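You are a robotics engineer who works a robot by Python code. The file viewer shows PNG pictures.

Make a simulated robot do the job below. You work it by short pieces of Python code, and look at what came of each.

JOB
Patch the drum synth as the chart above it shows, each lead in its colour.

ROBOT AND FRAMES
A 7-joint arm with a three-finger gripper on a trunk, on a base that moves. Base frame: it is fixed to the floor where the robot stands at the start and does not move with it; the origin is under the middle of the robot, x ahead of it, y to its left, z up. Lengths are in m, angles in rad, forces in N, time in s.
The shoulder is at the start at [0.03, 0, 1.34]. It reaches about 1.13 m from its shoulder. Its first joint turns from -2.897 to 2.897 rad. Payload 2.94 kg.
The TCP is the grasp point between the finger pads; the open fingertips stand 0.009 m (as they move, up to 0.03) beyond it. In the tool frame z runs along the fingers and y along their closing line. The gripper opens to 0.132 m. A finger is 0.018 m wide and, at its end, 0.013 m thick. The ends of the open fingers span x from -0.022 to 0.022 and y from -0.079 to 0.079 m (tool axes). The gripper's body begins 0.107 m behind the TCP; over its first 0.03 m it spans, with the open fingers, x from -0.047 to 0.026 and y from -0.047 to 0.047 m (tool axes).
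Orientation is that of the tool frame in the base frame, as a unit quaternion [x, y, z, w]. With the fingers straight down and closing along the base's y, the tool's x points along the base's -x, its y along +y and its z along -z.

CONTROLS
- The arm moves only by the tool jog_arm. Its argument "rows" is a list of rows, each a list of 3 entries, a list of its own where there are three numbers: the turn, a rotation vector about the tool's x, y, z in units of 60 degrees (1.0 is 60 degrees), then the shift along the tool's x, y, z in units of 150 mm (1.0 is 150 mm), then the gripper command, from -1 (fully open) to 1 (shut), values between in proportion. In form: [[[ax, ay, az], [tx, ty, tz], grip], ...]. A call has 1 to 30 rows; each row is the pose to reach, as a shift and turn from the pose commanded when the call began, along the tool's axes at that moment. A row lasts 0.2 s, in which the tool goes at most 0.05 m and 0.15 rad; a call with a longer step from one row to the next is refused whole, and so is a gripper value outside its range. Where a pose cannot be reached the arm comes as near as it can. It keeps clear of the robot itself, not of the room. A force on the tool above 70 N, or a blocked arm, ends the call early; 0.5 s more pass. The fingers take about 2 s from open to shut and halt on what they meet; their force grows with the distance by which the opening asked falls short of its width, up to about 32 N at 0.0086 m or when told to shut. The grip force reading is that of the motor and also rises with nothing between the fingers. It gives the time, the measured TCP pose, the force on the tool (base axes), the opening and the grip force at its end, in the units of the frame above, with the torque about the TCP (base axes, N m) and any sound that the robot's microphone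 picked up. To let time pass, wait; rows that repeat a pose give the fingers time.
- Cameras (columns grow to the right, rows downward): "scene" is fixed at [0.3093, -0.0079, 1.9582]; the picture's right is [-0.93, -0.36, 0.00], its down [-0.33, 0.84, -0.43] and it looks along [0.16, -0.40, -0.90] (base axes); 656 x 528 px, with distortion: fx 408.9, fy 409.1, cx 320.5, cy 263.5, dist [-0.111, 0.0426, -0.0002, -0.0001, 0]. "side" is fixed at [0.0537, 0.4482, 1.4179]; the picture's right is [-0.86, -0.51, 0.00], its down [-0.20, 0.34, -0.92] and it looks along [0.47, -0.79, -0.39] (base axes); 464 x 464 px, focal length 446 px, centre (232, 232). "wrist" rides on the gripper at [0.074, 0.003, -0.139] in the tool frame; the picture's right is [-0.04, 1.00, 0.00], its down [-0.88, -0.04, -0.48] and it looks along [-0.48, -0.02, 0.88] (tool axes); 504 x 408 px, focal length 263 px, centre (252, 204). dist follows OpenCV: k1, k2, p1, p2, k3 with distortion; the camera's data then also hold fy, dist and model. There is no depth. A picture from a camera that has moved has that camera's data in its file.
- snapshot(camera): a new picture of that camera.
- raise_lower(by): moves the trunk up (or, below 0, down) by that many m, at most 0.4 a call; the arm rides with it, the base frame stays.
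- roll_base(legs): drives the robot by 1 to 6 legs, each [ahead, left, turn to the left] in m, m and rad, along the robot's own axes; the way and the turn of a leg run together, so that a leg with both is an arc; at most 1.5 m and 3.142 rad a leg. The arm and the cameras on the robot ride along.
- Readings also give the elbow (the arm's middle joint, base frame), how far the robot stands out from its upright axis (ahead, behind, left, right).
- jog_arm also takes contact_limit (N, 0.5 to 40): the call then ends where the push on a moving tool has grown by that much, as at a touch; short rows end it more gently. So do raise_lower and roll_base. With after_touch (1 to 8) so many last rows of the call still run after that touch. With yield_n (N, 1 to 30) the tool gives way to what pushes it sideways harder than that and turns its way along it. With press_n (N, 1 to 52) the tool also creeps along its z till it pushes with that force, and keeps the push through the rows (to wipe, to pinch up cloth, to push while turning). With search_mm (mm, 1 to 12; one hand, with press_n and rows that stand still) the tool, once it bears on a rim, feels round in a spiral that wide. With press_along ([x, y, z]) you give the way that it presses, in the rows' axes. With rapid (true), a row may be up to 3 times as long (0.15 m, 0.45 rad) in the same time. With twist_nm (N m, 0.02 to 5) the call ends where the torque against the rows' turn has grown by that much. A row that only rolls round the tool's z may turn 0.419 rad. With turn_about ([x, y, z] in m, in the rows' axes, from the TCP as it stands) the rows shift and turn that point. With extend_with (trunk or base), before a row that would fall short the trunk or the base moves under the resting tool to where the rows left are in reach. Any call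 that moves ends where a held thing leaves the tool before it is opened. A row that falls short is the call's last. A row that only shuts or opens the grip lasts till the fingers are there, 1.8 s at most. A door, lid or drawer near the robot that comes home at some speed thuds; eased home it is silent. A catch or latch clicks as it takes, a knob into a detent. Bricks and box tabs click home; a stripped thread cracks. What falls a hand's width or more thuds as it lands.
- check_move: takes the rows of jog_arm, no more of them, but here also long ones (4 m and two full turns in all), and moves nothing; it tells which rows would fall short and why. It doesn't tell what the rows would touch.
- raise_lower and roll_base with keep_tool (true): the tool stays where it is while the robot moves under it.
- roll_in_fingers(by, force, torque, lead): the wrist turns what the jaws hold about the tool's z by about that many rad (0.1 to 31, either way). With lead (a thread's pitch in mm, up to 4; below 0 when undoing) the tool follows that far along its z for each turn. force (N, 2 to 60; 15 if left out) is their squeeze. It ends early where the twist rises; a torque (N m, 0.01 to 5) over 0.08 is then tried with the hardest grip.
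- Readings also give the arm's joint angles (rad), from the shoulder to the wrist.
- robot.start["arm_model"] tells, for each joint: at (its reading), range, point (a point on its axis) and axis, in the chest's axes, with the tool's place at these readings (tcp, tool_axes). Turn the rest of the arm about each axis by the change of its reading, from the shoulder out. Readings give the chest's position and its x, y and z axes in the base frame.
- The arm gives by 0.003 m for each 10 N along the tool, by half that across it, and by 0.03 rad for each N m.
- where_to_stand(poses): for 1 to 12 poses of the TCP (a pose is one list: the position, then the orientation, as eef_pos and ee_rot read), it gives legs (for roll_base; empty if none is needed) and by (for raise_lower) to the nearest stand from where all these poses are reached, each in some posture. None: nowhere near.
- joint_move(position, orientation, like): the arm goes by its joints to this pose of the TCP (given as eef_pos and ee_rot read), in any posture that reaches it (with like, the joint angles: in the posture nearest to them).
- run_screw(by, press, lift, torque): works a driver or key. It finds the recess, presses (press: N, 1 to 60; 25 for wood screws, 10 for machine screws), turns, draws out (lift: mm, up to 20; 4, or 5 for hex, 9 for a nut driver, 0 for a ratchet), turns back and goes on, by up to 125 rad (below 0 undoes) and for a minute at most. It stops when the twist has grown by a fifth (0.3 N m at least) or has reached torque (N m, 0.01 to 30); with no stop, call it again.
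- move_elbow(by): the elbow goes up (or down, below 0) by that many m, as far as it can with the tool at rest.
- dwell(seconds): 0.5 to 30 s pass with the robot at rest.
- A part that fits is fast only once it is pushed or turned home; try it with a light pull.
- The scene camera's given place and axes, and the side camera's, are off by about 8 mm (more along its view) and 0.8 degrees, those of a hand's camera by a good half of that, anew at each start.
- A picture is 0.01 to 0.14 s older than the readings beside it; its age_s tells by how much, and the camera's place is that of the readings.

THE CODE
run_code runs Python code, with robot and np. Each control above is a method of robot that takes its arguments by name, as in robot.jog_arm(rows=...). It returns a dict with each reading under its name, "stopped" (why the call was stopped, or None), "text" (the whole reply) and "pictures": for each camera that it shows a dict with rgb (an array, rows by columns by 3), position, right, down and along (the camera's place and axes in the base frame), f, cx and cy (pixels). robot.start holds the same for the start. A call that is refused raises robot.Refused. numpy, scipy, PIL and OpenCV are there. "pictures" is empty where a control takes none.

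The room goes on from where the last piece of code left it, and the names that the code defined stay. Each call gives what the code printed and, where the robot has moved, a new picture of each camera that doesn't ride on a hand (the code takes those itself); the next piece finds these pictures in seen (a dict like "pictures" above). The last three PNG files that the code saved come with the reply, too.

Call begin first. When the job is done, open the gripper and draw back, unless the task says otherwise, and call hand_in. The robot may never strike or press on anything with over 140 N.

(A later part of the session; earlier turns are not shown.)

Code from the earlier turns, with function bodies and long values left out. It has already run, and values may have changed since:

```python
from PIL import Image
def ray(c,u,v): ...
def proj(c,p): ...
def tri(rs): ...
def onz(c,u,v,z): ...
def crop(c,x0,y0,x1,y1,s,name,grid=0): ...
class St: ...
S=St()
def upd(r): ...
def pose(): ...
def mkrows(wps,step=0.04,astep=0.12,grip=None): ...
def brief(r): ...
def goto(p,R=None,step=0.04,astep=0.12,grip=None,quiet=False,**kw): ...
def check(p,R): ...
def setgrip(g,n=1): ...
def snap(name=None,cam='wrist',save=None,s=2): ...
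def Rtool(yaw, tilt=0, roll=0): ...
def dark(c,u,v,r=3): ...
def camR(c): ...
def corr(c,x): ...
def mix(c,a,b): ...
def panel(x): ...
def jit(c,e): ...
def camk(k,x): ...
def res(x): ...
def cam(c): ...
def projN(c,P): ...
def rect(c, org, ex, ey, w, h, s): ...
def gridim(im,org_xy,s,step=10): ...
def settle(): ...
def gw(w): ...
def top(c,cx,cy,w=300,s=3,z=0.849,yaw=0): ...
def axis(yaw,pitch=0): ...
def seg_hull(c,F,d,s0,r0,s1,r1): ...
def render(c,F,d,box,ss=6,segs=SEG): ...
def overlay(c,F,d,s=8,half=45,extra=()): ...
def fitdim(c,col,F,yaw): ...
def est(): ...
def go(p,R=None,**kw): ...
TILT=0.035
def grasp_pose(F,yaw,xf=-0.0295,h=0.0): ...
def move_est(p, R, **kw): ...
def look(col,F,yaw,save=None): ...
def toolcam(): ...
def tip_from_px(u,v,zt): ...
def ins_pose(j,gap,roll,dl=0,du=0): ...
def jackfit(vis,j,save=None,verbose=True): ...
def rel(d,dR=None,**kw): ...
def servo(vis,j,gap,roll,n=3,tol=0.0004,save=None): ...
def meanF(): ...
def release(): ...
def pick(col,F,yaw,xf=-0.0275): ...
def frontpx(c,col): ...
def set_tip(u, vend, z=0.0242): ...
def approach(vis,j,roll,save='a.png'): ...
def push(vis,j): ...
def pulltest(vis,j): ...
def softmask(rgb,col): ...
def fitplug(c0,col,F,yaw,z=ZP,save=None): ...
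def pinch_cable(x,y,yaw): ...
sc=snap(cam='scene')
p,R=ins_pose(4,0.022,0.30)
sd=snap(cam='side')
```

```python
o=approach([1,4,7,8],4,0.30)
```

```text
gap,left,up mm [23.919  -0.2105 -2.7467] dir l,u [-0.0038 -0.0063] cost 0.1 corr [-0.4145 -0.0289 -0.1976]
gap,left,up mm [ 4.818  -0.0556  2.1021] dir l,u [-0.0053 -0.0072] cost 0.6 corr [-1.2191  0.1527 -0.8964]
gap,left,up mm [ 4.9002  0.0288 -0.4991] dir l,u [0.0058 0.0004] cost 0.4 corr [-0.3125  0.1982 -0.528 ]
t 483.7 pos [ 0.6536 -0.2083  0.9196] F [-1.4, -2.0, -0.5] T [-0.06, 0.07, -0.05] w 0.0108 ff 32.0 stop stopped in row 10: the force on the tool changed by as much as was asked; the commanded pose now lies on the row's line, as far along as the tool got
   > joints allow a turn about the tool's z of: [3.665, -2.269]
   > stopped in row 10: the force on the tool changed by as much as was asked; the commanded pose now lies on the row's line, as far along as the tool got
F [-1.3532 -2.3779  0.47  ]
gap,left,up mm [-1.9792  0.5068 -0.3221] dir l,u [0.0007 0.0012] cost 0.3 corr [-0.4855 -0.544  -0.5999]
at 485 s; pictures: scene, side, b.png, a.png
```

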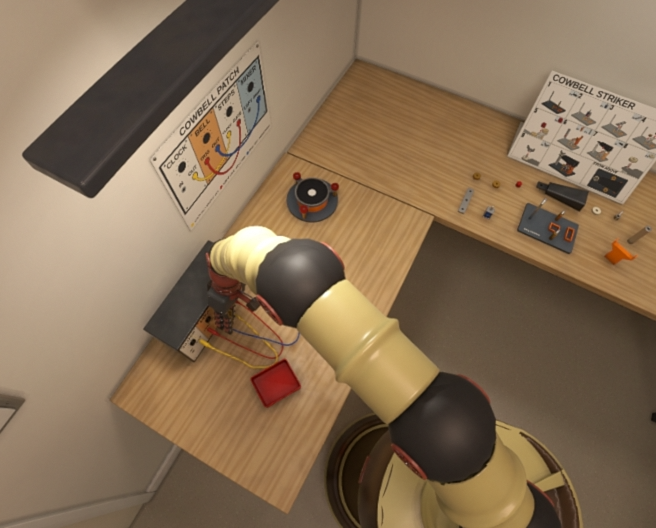

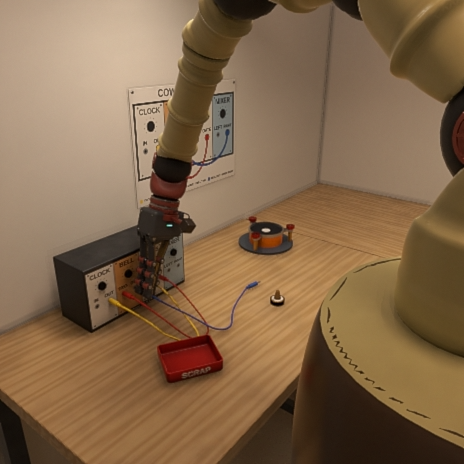

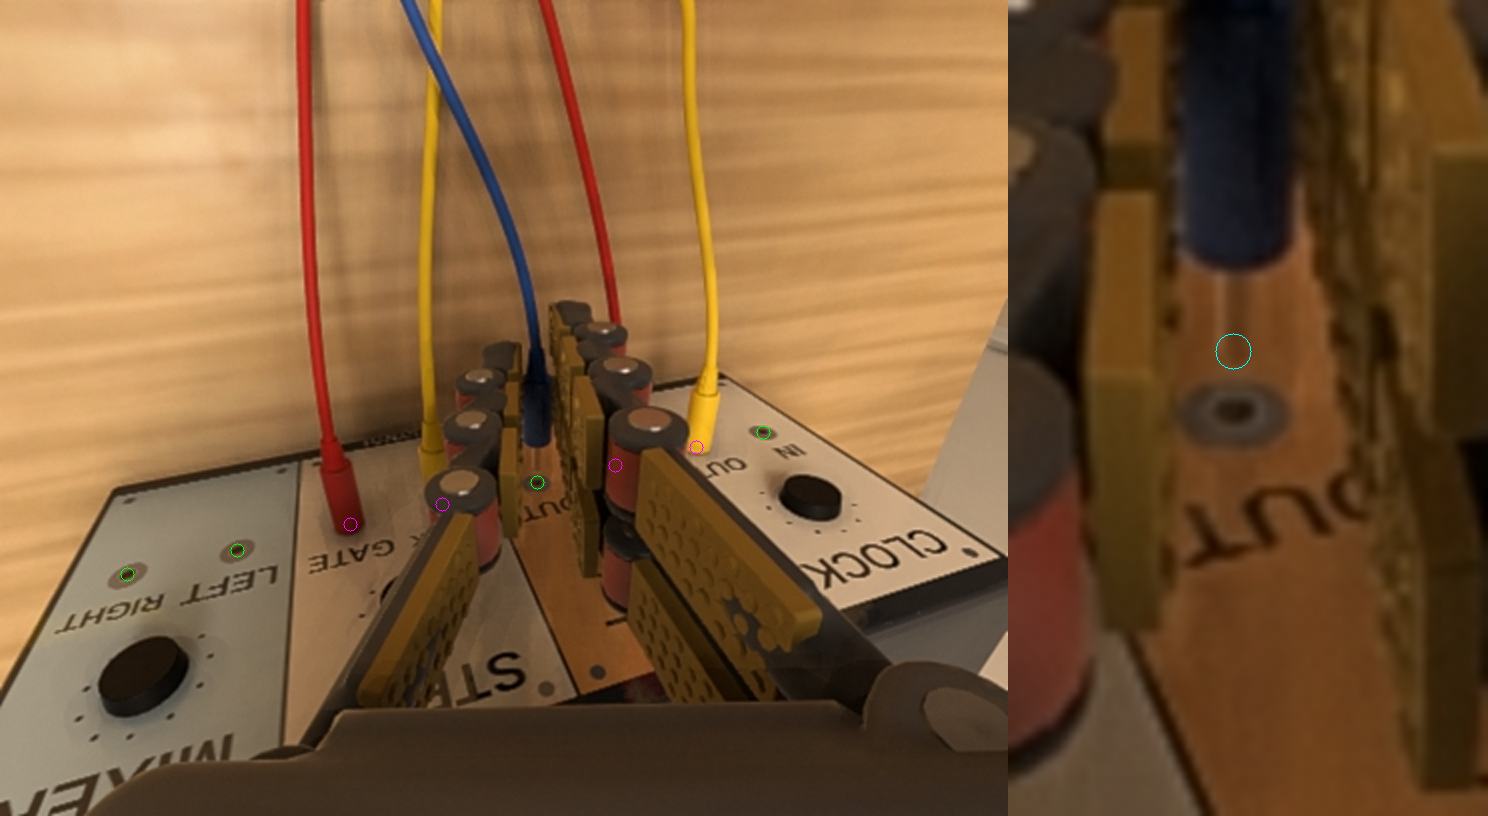

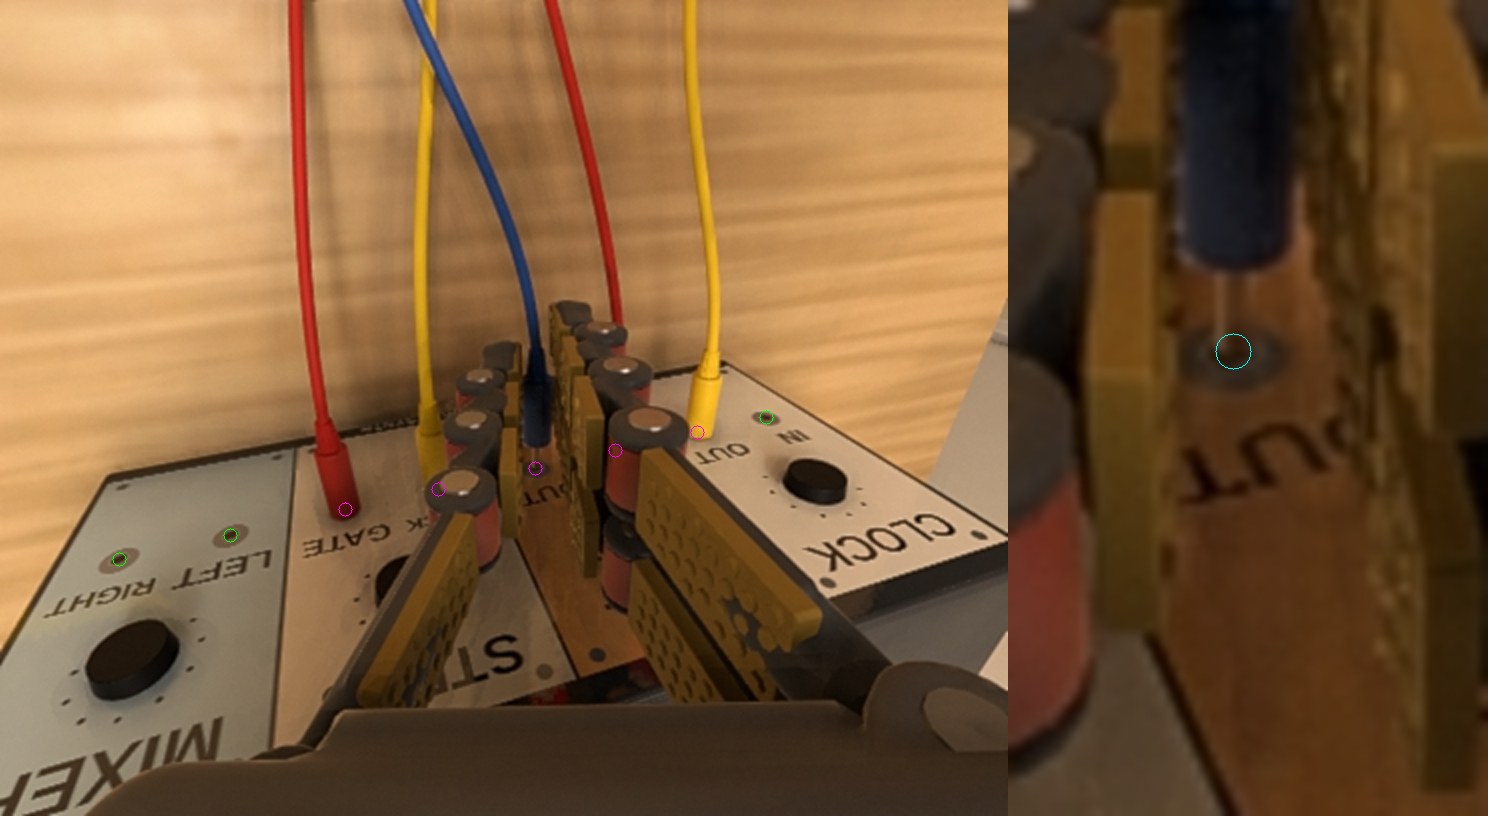

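```python
ok=push([1,7,8],4);print(ok,S.last['wrist_torque'])
```

```text
F [-2.7108 -0.5635  2.01  ] gap,l,u [-4.1668 -0.1122 -0.6052] snap False
F [-1.9912 -1.9544 -1.78  ] gap,l,u [-5.5553  0.0374 -0.3252] snap False
F [-6.3224 -1.9764  1.51  ] gap,l,u [-8.5349 -0.0113 -0.4124] snap False
F [-9.9826 -0.9259  1.76  ] gap,l,u [-9.5459  0.148  -1.3843] snap False
F [-11.5571   0.7704   0.67  ] gap,l,u [-10.246    0.1583  -1.2661] snap False
F [-9.8431 -1.4728 -0.14  ] gap,l,u [-14.1581   0.0775  -1.2504] snap True
True [-0.03, 0.26, 0.02]
at 500 s; pictures: scene, side, a.png
```

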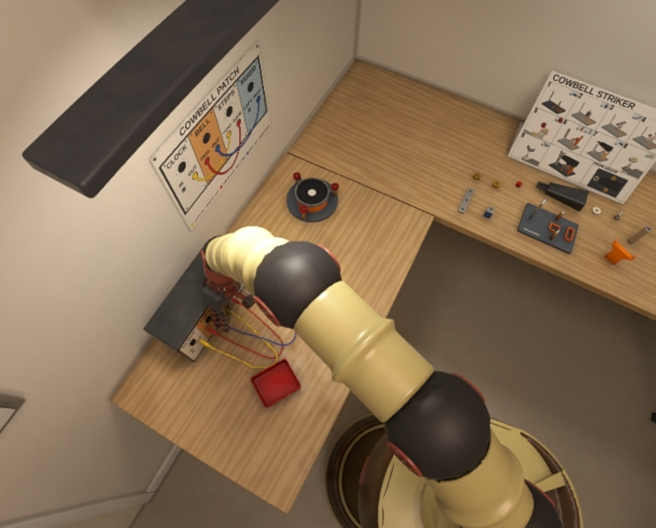

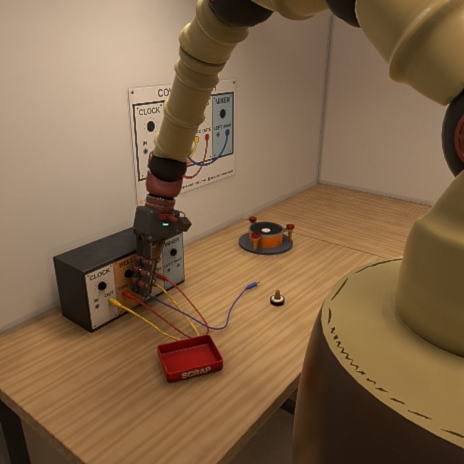

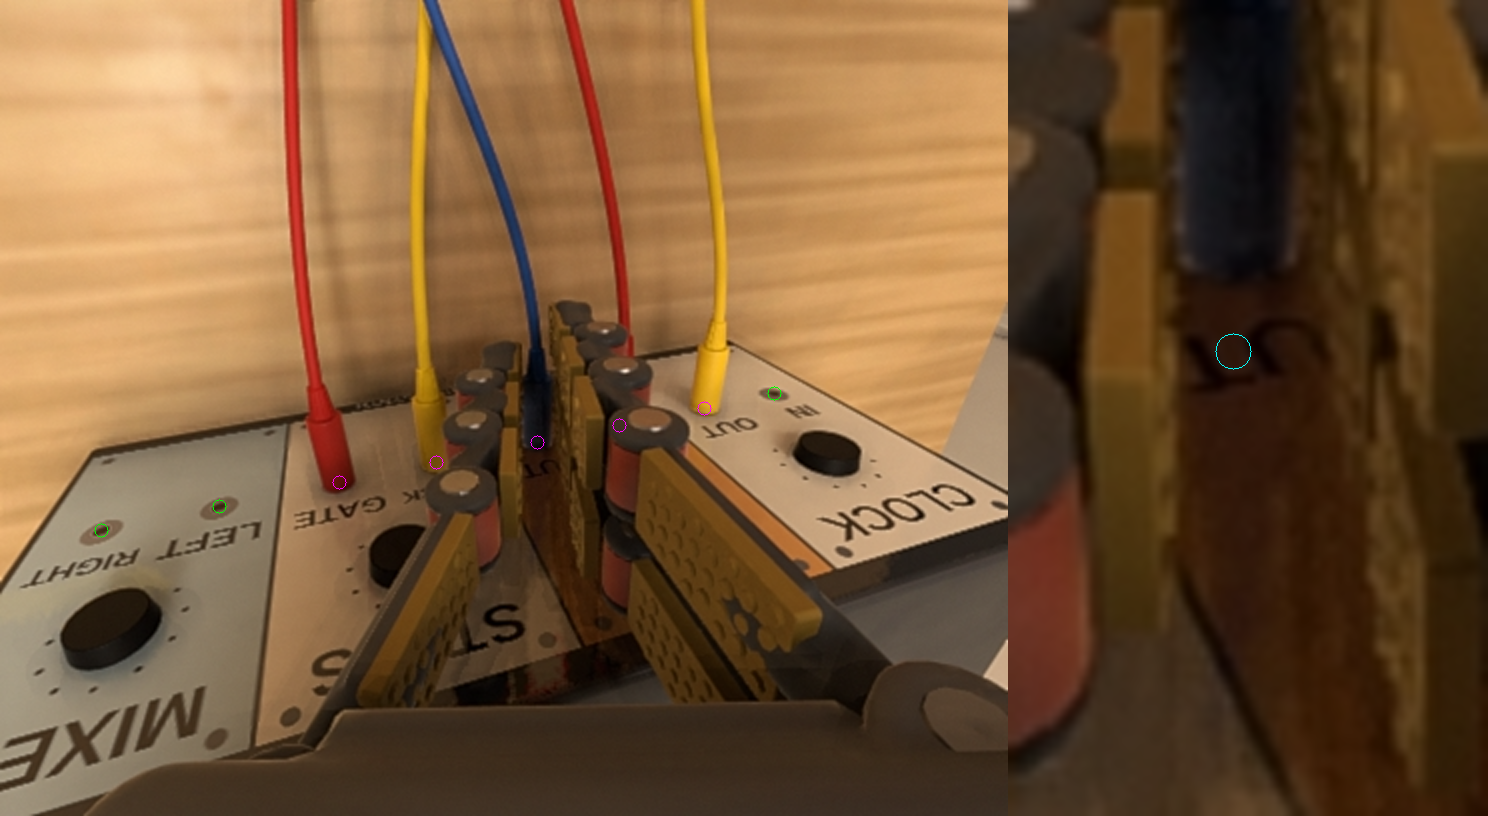

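```python
g=pulltest([1,7,8],4)
release()
snap(save='c.png')
go([0.57,-0.27,1.0],Rtool(-0.4,TILT),grip=gw(0.021))
go([0.515,-0.42,0.96],Rtool(-1.8,TILT))
c=snap('b1',save='a.png');print(S.last['joint angles'])
Image.fromarray(top(c,0.51,-0.43,w=240,s=4,z=0.849)).save('b.png')
```

```text
pull F [-6.837  -1.0131 -1.58  ] gap -14.2
pull F [-4.5102 -0.9214 -0.85  ] gap -14.23
pull F [-2.9614  0.6245 -1.23  ] gap -14.26
pull F [-2.5942  0.5901 -1.28  ] gap -14.24
pull F [-0.2732  2.6466 -2.15  ] gap -14.16
pull F [ 1.5705  3.2923 -0.94  ] gap -14.23
t 512.9 pos [ 0.6632 -0.211   0.9207] F [-0.1, -0.5, 0.5] T [0.0, 0.01, 0.02] w 0.0182 ff 0.1 stop None
   > mean force: [1.11, 1.58, -0.86]
   > joints allow a turn about the tool's z of: [3.665, -2.269]
[0.703, 0.714, 0.504, 1.347, -0.061, 0.56, 1.147]
at 522 s; pictures: scene, side, c.png, a.png, b.png
```

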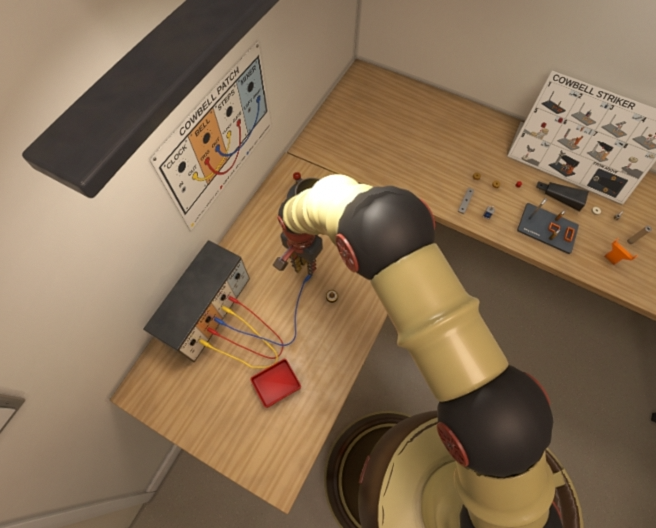

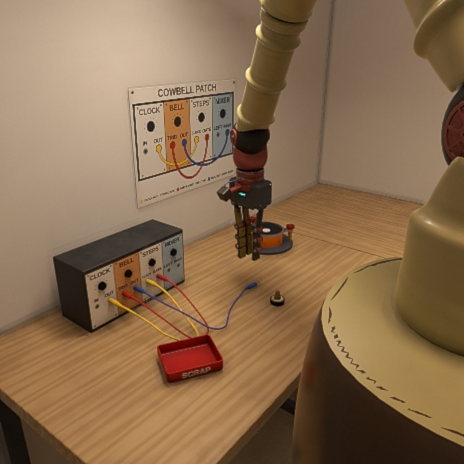

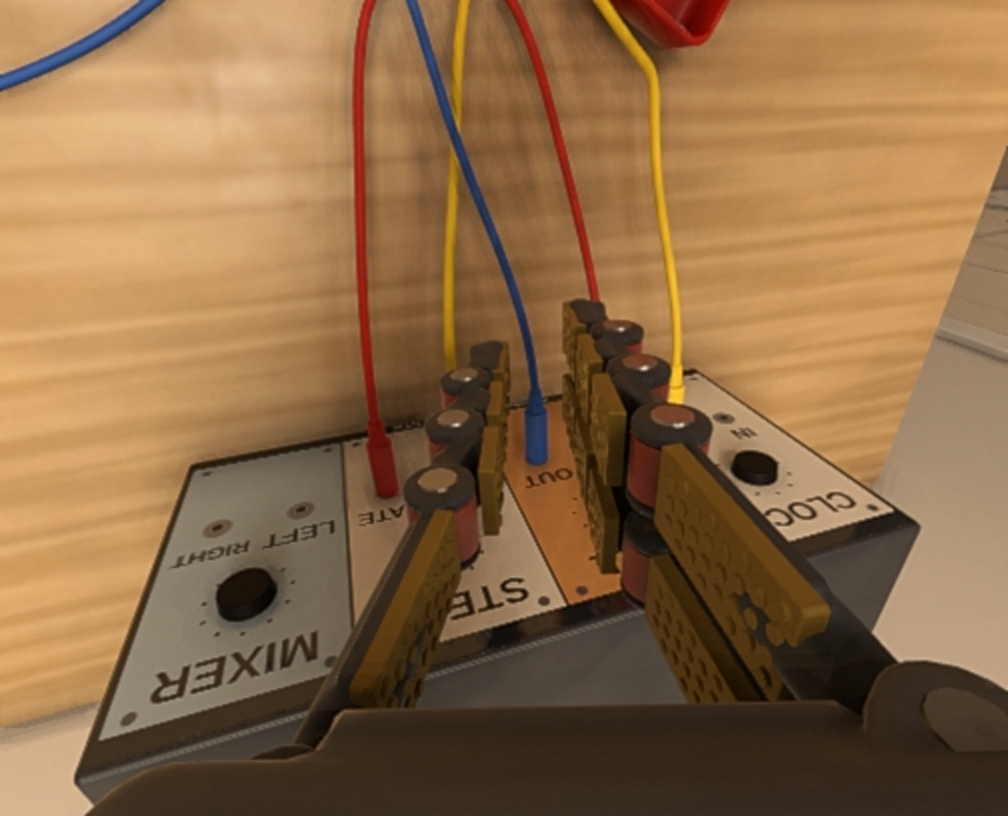

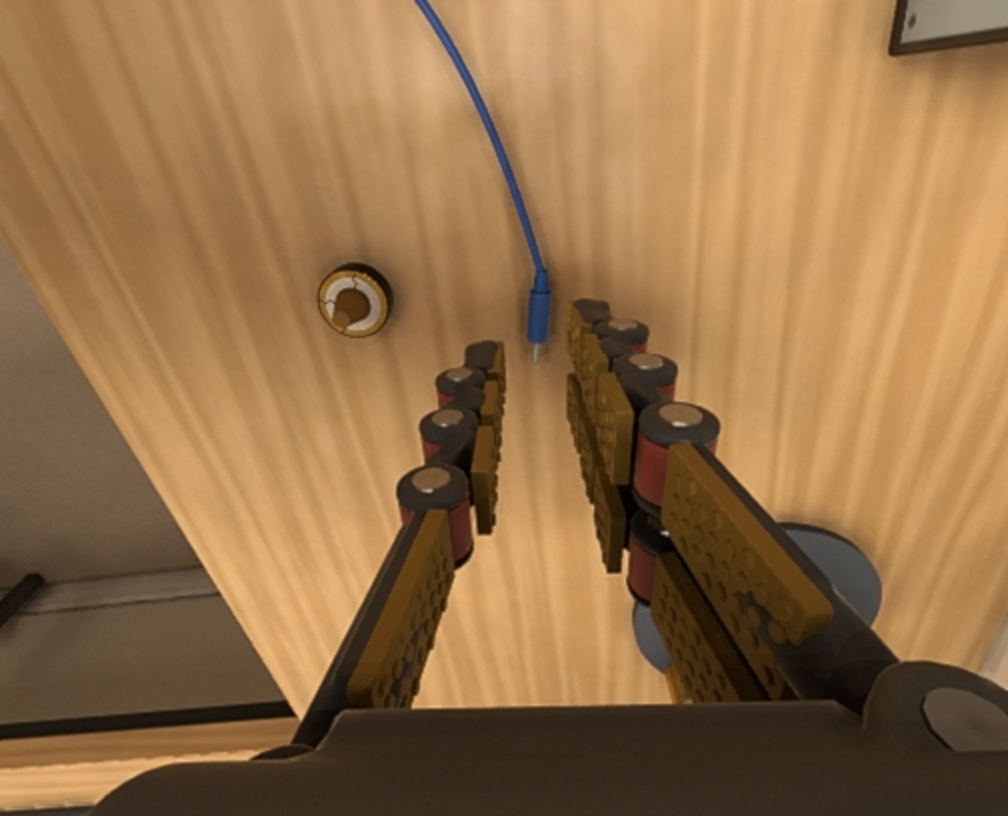

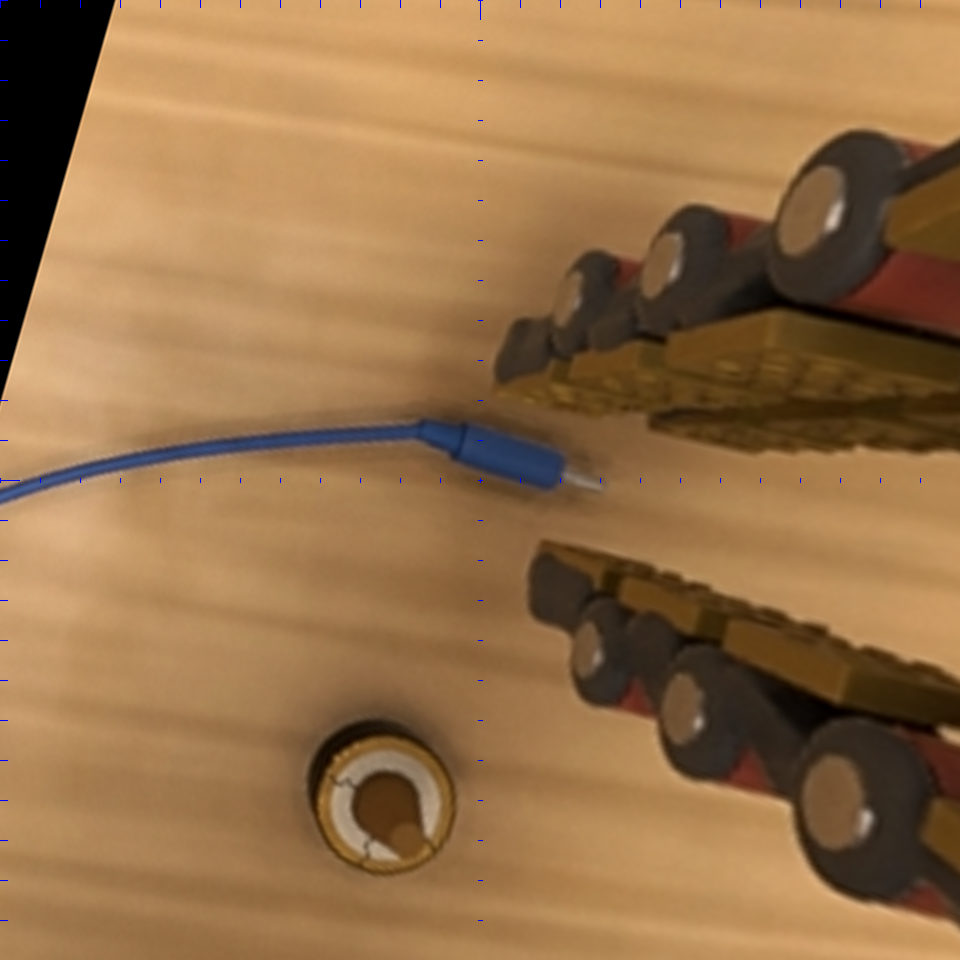

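```python
F,yaw,_=look('b',[0.512,-0.45],-1.88)
pick('b',F,yaw,xf=-0.028)
c=snap('h6',save='a.png');crop(c,225,170,315,280,8,'c.png');print(frontpx(c,'b'))
```

```text
plug [ 0.5126 -0.4485  0.849 ] -1.852 in tool [-23.2112   5.3136 112.7493] dir [-0.998  -0.0523  0.036 ] tcp [ 0.514  -0.4208  0.9609]
plug [ 0.5128 -0.4474  0.849 ] -1.845 in tool [-23.7333  -0.7439  40.864 ] dir [-0.9994  0.0038  0.0345] tcp [ 0.5204 -0.4234  0.889 ]
plug [ 0.5124 -0.4464  0.849 ] -1.837 in tool [-29.2737  -0.8119  28.2114] dir [-0.9993  0.0111  0.036 ] tcp [ 0.5214 -0.4175  0.8761]
t 526.6 pos [ 0.5193 -0.4181  0.8691] F [-0.1, -0.3, 1.9] T [-0.01, -0.05, -0.02] w 0.0215 ff 0.1 stop stopped in row 6: the force on the tool changed by as much as was asked; the commanded pose now lies on the row's line, as far along as the tool got
   > joints allow a turn about the tool's z of: [1.745, -4.189]
   > stopped in row 6: the force on the tool changed by as much as was asked; the commanded pose now lies on the row's line, as far along as the tool got
plug [ 0.5123 -0.4471  0.849 ] -1.834 in tool [-30.3159   1.1053  21.7303] dir [-0.9994  0.0044  0.0336] tcp [ 0.5195 -0.4169  0.8697]
t 529.3 pos [ 0.5197 -0.4188  0.8701] F [-0.4, 1.6, 0.6] T [0.04, -0.07, -0.01] w 0.0215 ff 0.1 stop stopped in row 3: the force on the tool changed by as much as was asked; the commanded pose now lies on the row's line, as far along as the tool got
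   > joints allow a turn about the tool's z of: [1.745, -4.189]
   > stopped in row 3: the force on the tool changed by as much as was asked; the commanded pose now lies on the row's line, as far along as the tool got
plug [ 0.5125 -0.4458  0.849 ] -1.844 in tool [-27.832   -0.2527  21.8015] dir [-0.9995 -0.0127  0.0318] tcp [ 0.5201 -0.4184  0.8699]
t 530.8 pos [ 0.5198 -0.4183  0.87  ] F [0.0, 0.2, 0.3] T [0.01, 0.02, 0.02] w 0.0107 ff 31.3 stop None
   > mean force: [-0.13, 0.15, 0.24]
   > joints allow a turn about the tool's z of: [1.745, -4.189]
t 531.1 pos [ 0.5199 -0.4184  0.87  ] F [-0.2, -0.2, 0.0] T [0.03, -0.01, 0.03] w 0.0107 ff 32.2 stop None
   > mean force: [0.49, 0.34, 0.38]
   > joints allow a turn about the tool's z of: [1.745, -4.189]
t 532.8 pos [ 0.5212 -0.4179  0.9001] F [-0.1, -0.2, -0.7] T [-0.02, -0.01, -0.01] w 0.0107 ff 32.0 stop None
   > mean force: [-0.37, -0.07, -0.14]
(np.float64(267.78727695679345), np.float64(223.01557013951242))
at 533 s; pictures: scene, side, b.png, a.png, c.png
```

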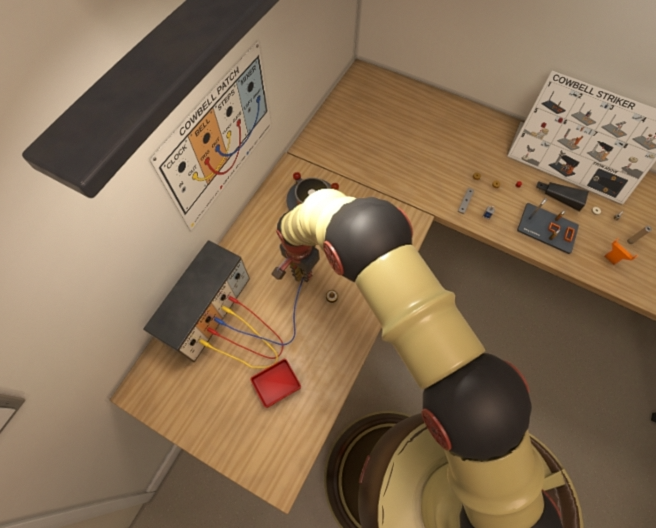

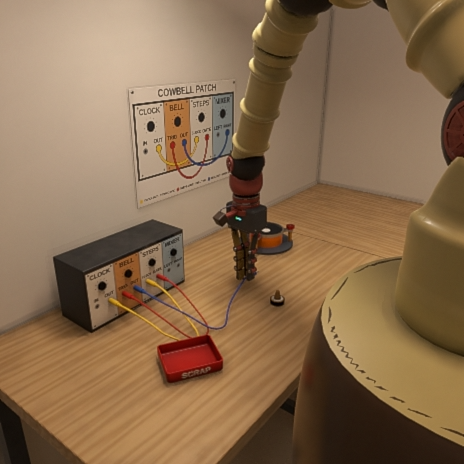

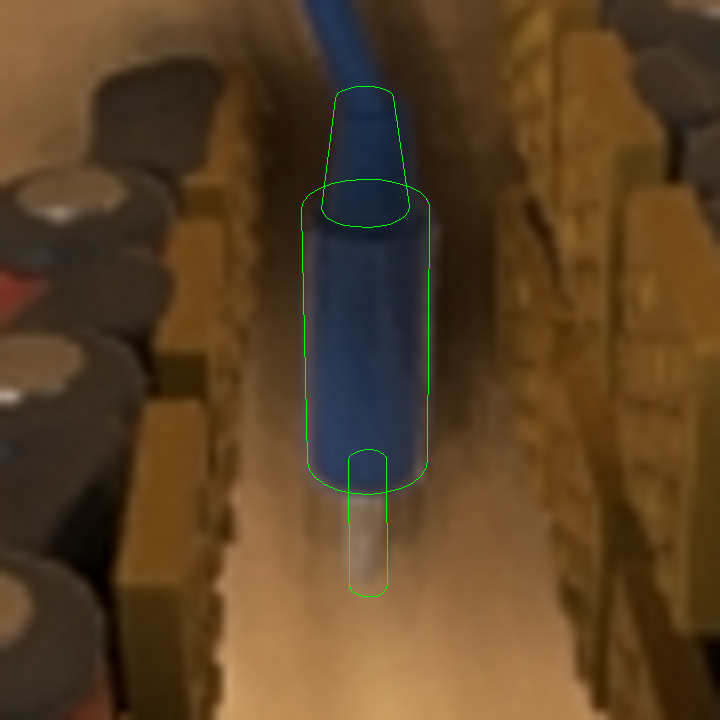

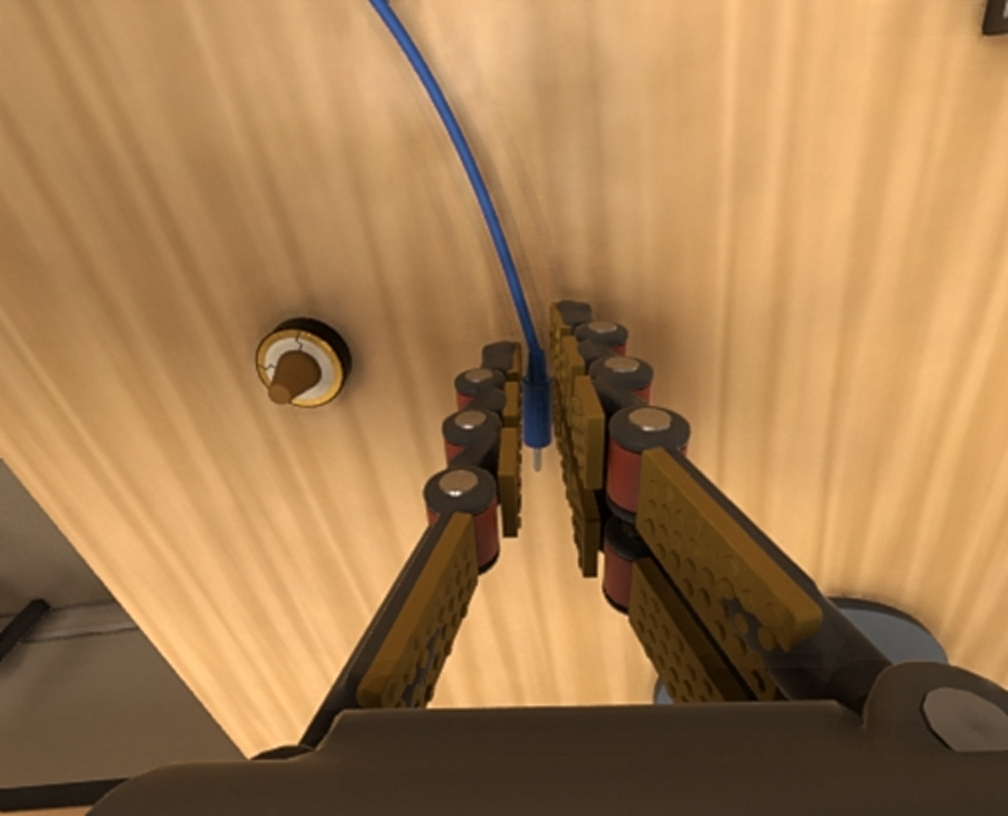

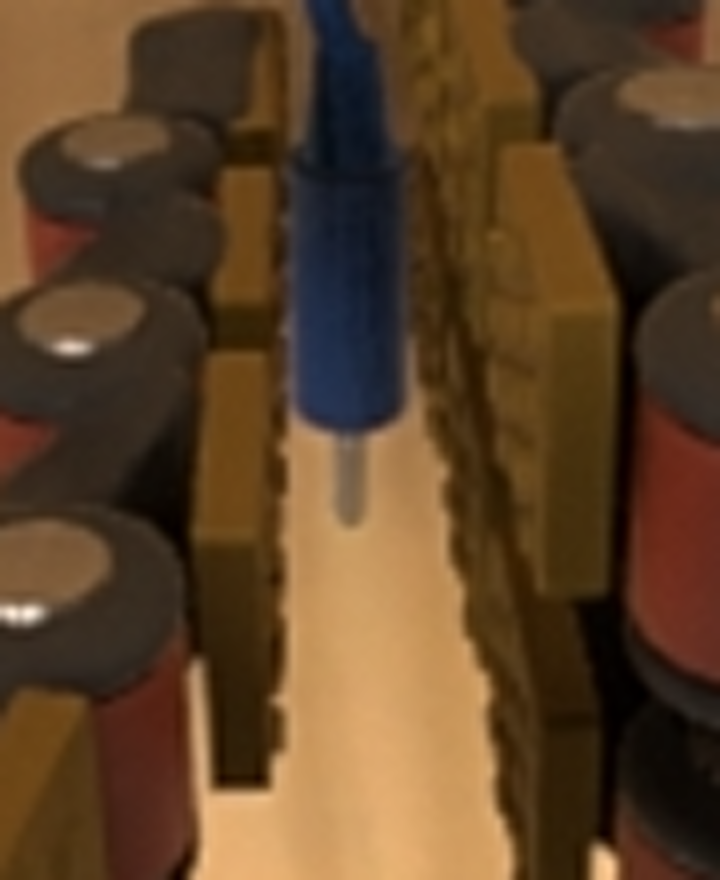

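```python
set_tip(268.25,235.7)
go([0.56,-0.405,0.92],Rtool(-1.0,TILT),step=0.01,astep=0.07,contact_limit=4)
go([0.595,-0.355,0.922],Rtool(-0.3,TILT),step=0.01,astep=0.07,contact_limit=4)
move_est(*ins_pose(8,0.02,0.38),step=0.008,astep=0.07,contact_limit=4);brief(S.last);print(S.last['joint angles'])
jackfit([1,8],8,save='a.png')
```

```text
tip [-43.1539   0.915   24.2   ]
t 541.9 pos [ 0.6135 -0.3479  0.9199] F [0.3, -0.2, 0.7] T [0.01, -0.02, 0.03] w 0.0107 ff 32.7 stop None
   > mean force: [-0.05, 0.02, 0.13]
[0.672, 0.993, 0.412, 1.051, 0.442, 0.899, -0.853]
gap,left,up mm [20.449  -1.097  -0.1721] dir l,u [-0.0026  0.0015] cost 0.2 corr [-0.6563  0.4166 -0.3466]
at 542 s; pictures: scene, side, a.png
```

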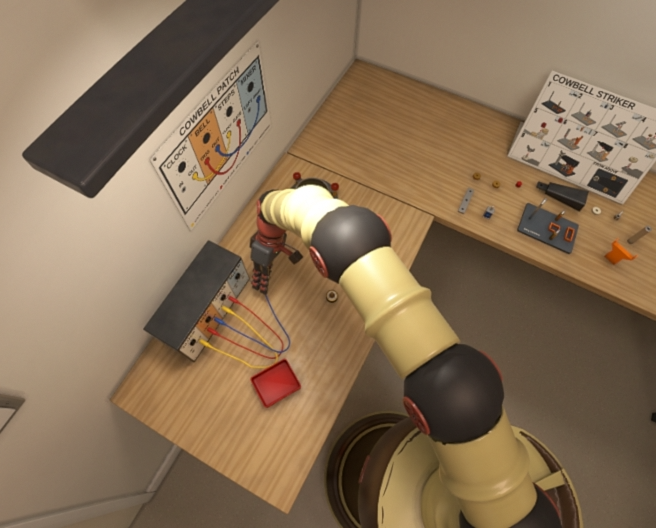

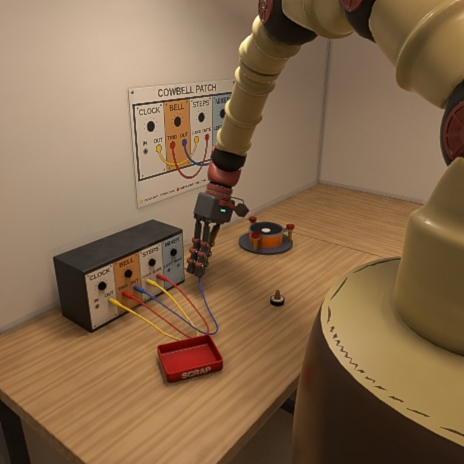

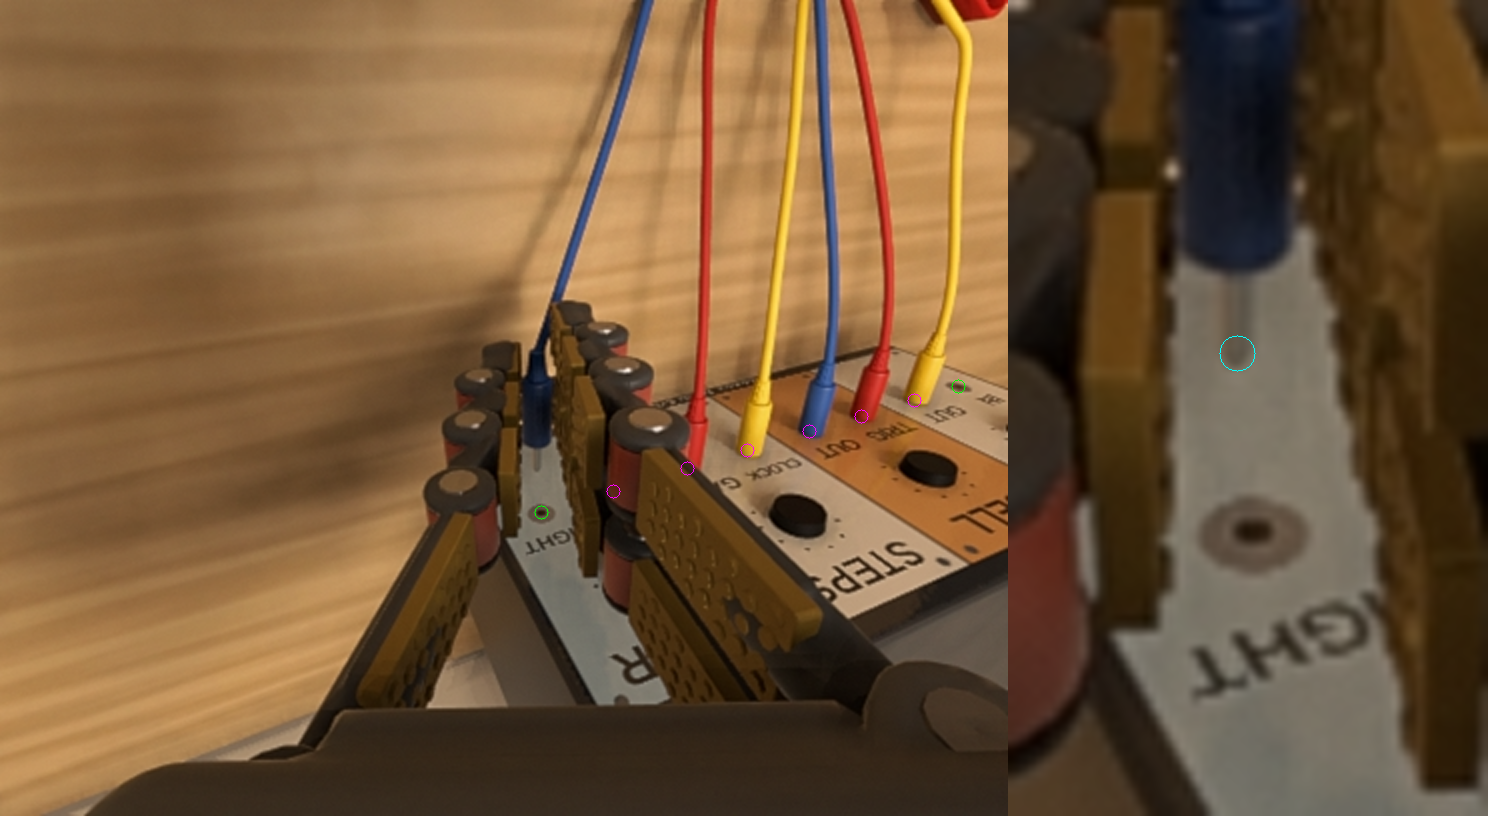

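```python
o=approach([1,8],8,0.38)
```

```text
gap,left,up mm [20.4618 -1.0929 -0.1894] dir l,u [-0.0026  0.0015] cost 0.3 corr [-0.6684  0.423  -0.3636]
gap,left,up mm [ 6.6497 -0.4549  0.6309] dir l,u [-0.0029  0.0007] cost 0.4 corr [-0.8821  0.7165 -0.6314]
gap,left,up mm [ 4.4002  0.8555 -0.6868] dir l,u [-0.0023  0.0006] cost 0.4 corr [-1.0853  0.4981 -0.4731]
gap,left,up mm [ 4.5983 -0.3154  0.2077] dir l,u [-0.0022  0.0019] cost 0.1 corr [-0.536   0.2716 -0.1083]
t 547.8 pos [ 0.6325 -0.3493  0.9197] F [0.4, -0.5, 0.5] T [0.01, 0.01, -0.01] w 0.0107 ff 32.2 stop stopped in row 7: the force on the tool changed by as much as was asked; the commanded pose now lies on the row's line, as far along as the tool got
   > joints allow a turn about the tool's z of: [3.84, -2.269]
   > stopped in row 7: the force on the tool changed by as much as was asked; the commanded pose now lies on the row's line, as far along as the tool got
F [ 0.0226 -0.2592 -0.03  ]
gap,left,up mm [ 0.0088 -0.2196  0.4456] dir l,u [-0.0024 -0.0007] cost 0.1 corr [-0.1767 -0.105  -0.3941]
at 549 s; pictures: scene, side, b.png, a.png
```

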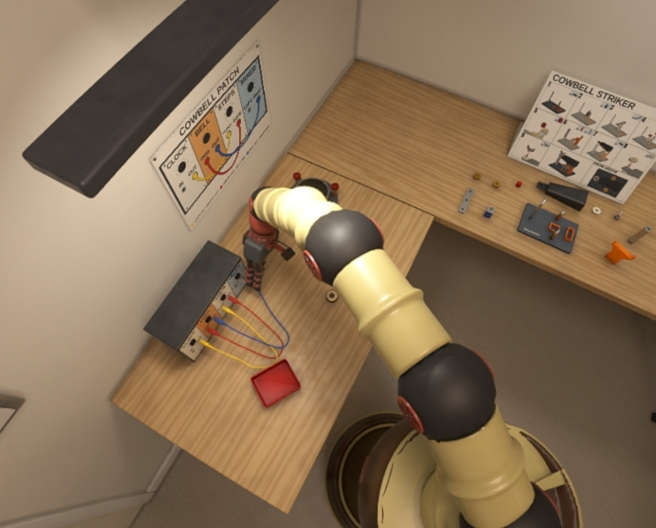

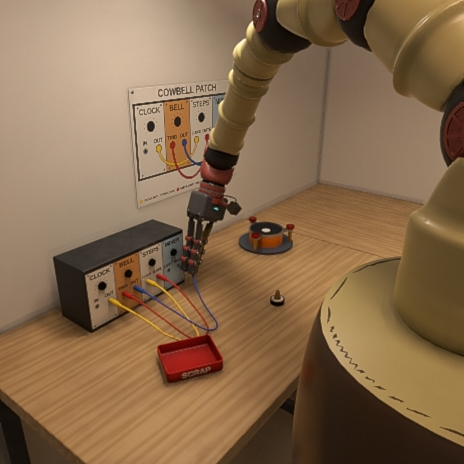

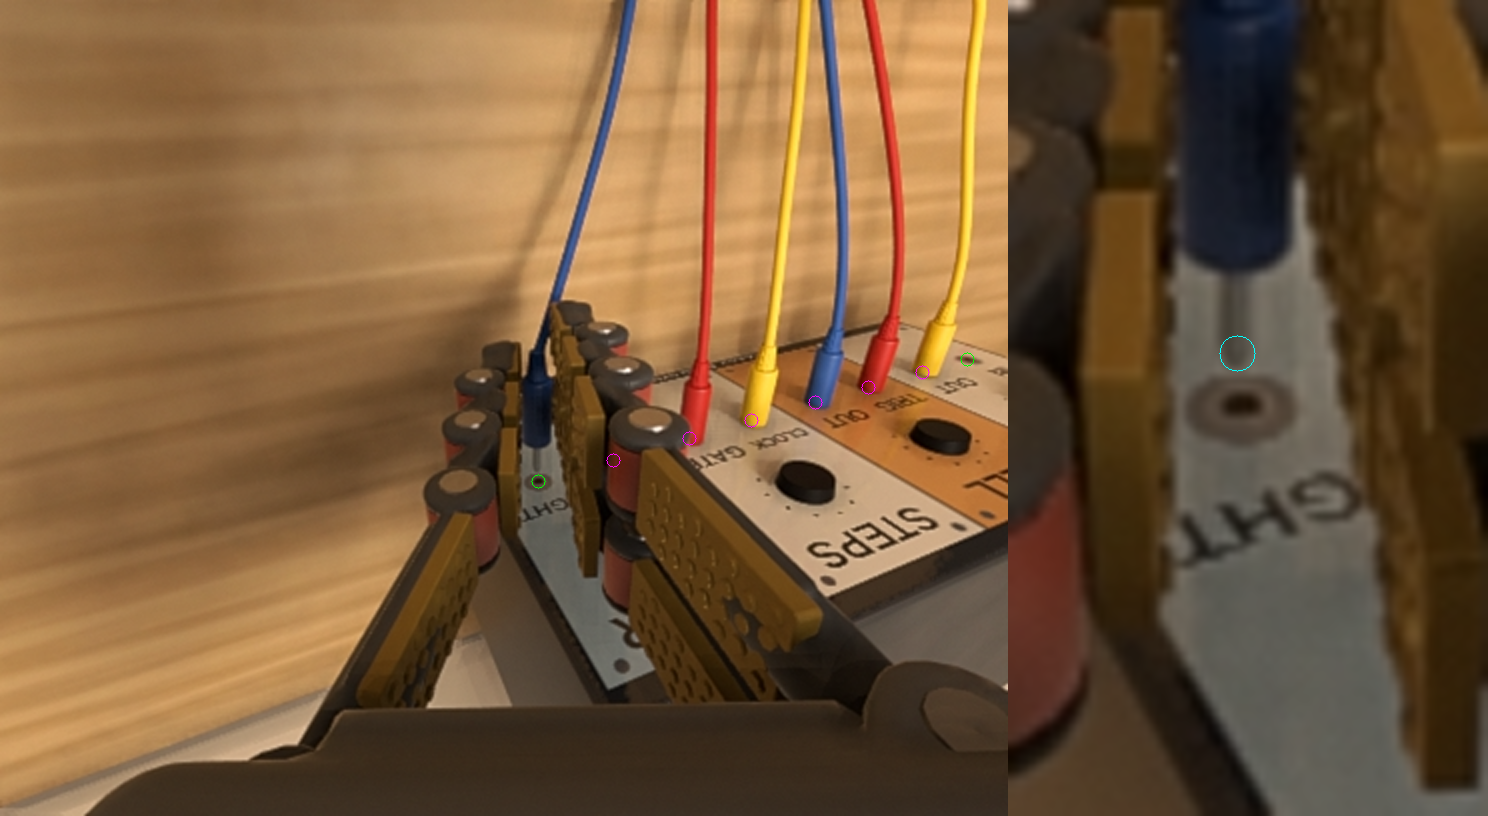

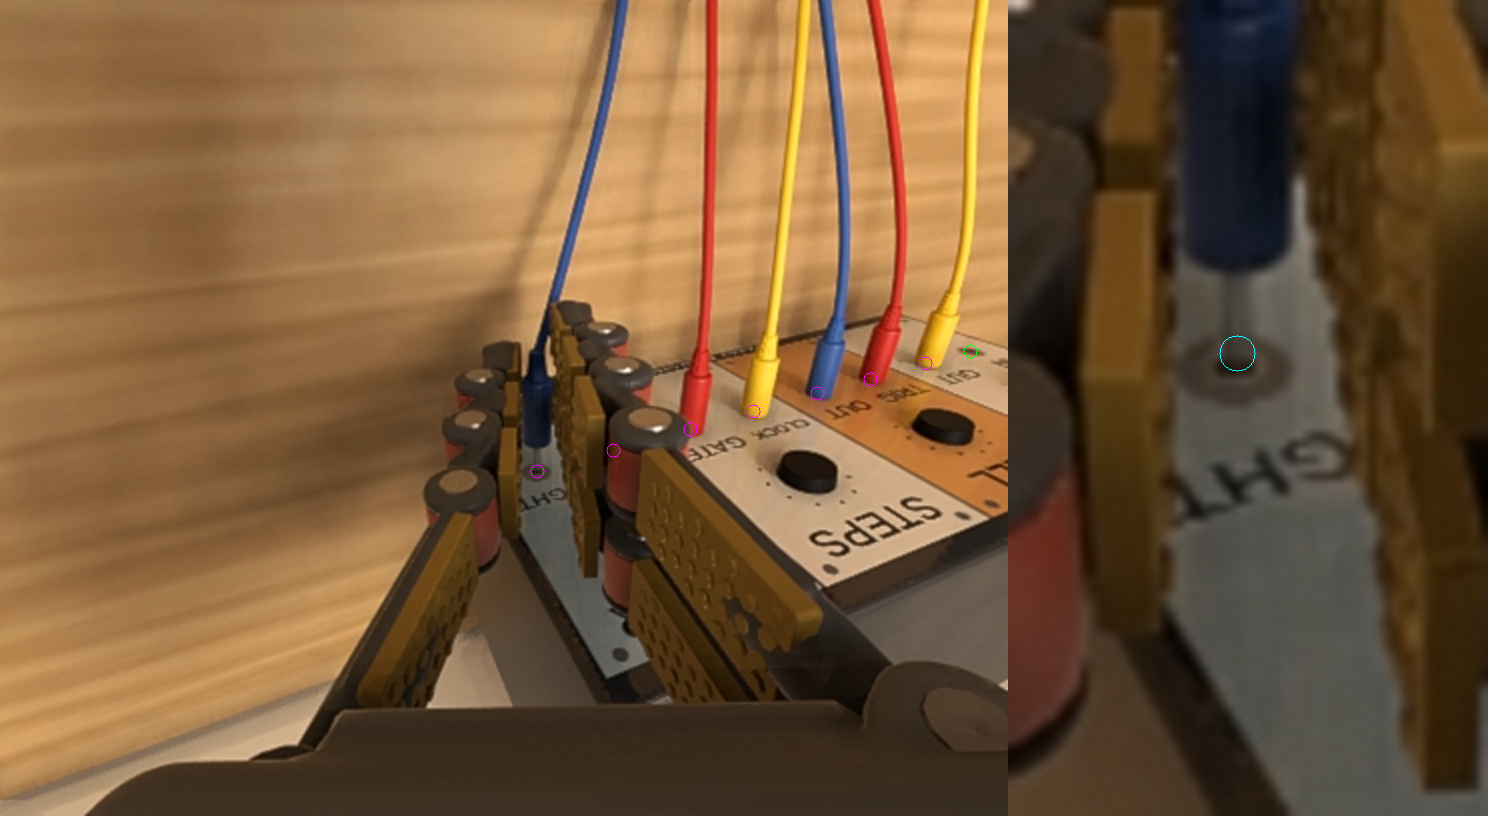

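```python
rel(-pose()[1][:,2]*0.0006,step=0.001)
ok=push([1],8);print(ok,S.last['wrist_torque'])
```

```text
F [-0.2718  1.3567  2.03  ] gap,l,u [-3.3266  0.0093  1.16  ] snap False
F [-4.0002 -2.248  -0.5   ] gap,l,u [-4.3594  0.2676  0.7367] snap False
F [-4.1775  0.0378  2.28  ] gap,l,u [-6.742  -0.3231  1.0295] snap False
F [-7.6599  0.7175  1.67  ] gap,l,u [-7.896  -0.4088  1.2971] snap False
F [-8.5141  0.2974  1.    ] gap,l,u [-11.9141   0.2257   0.1404] snap False
F [-11.745   -2.2165   2.8   ] gap,l,u [-13.6415   0.3255   0.5986] snap True
True [0.01, 0.19, 0.08]
at 566 s; pictures: scene, side, a.png
```

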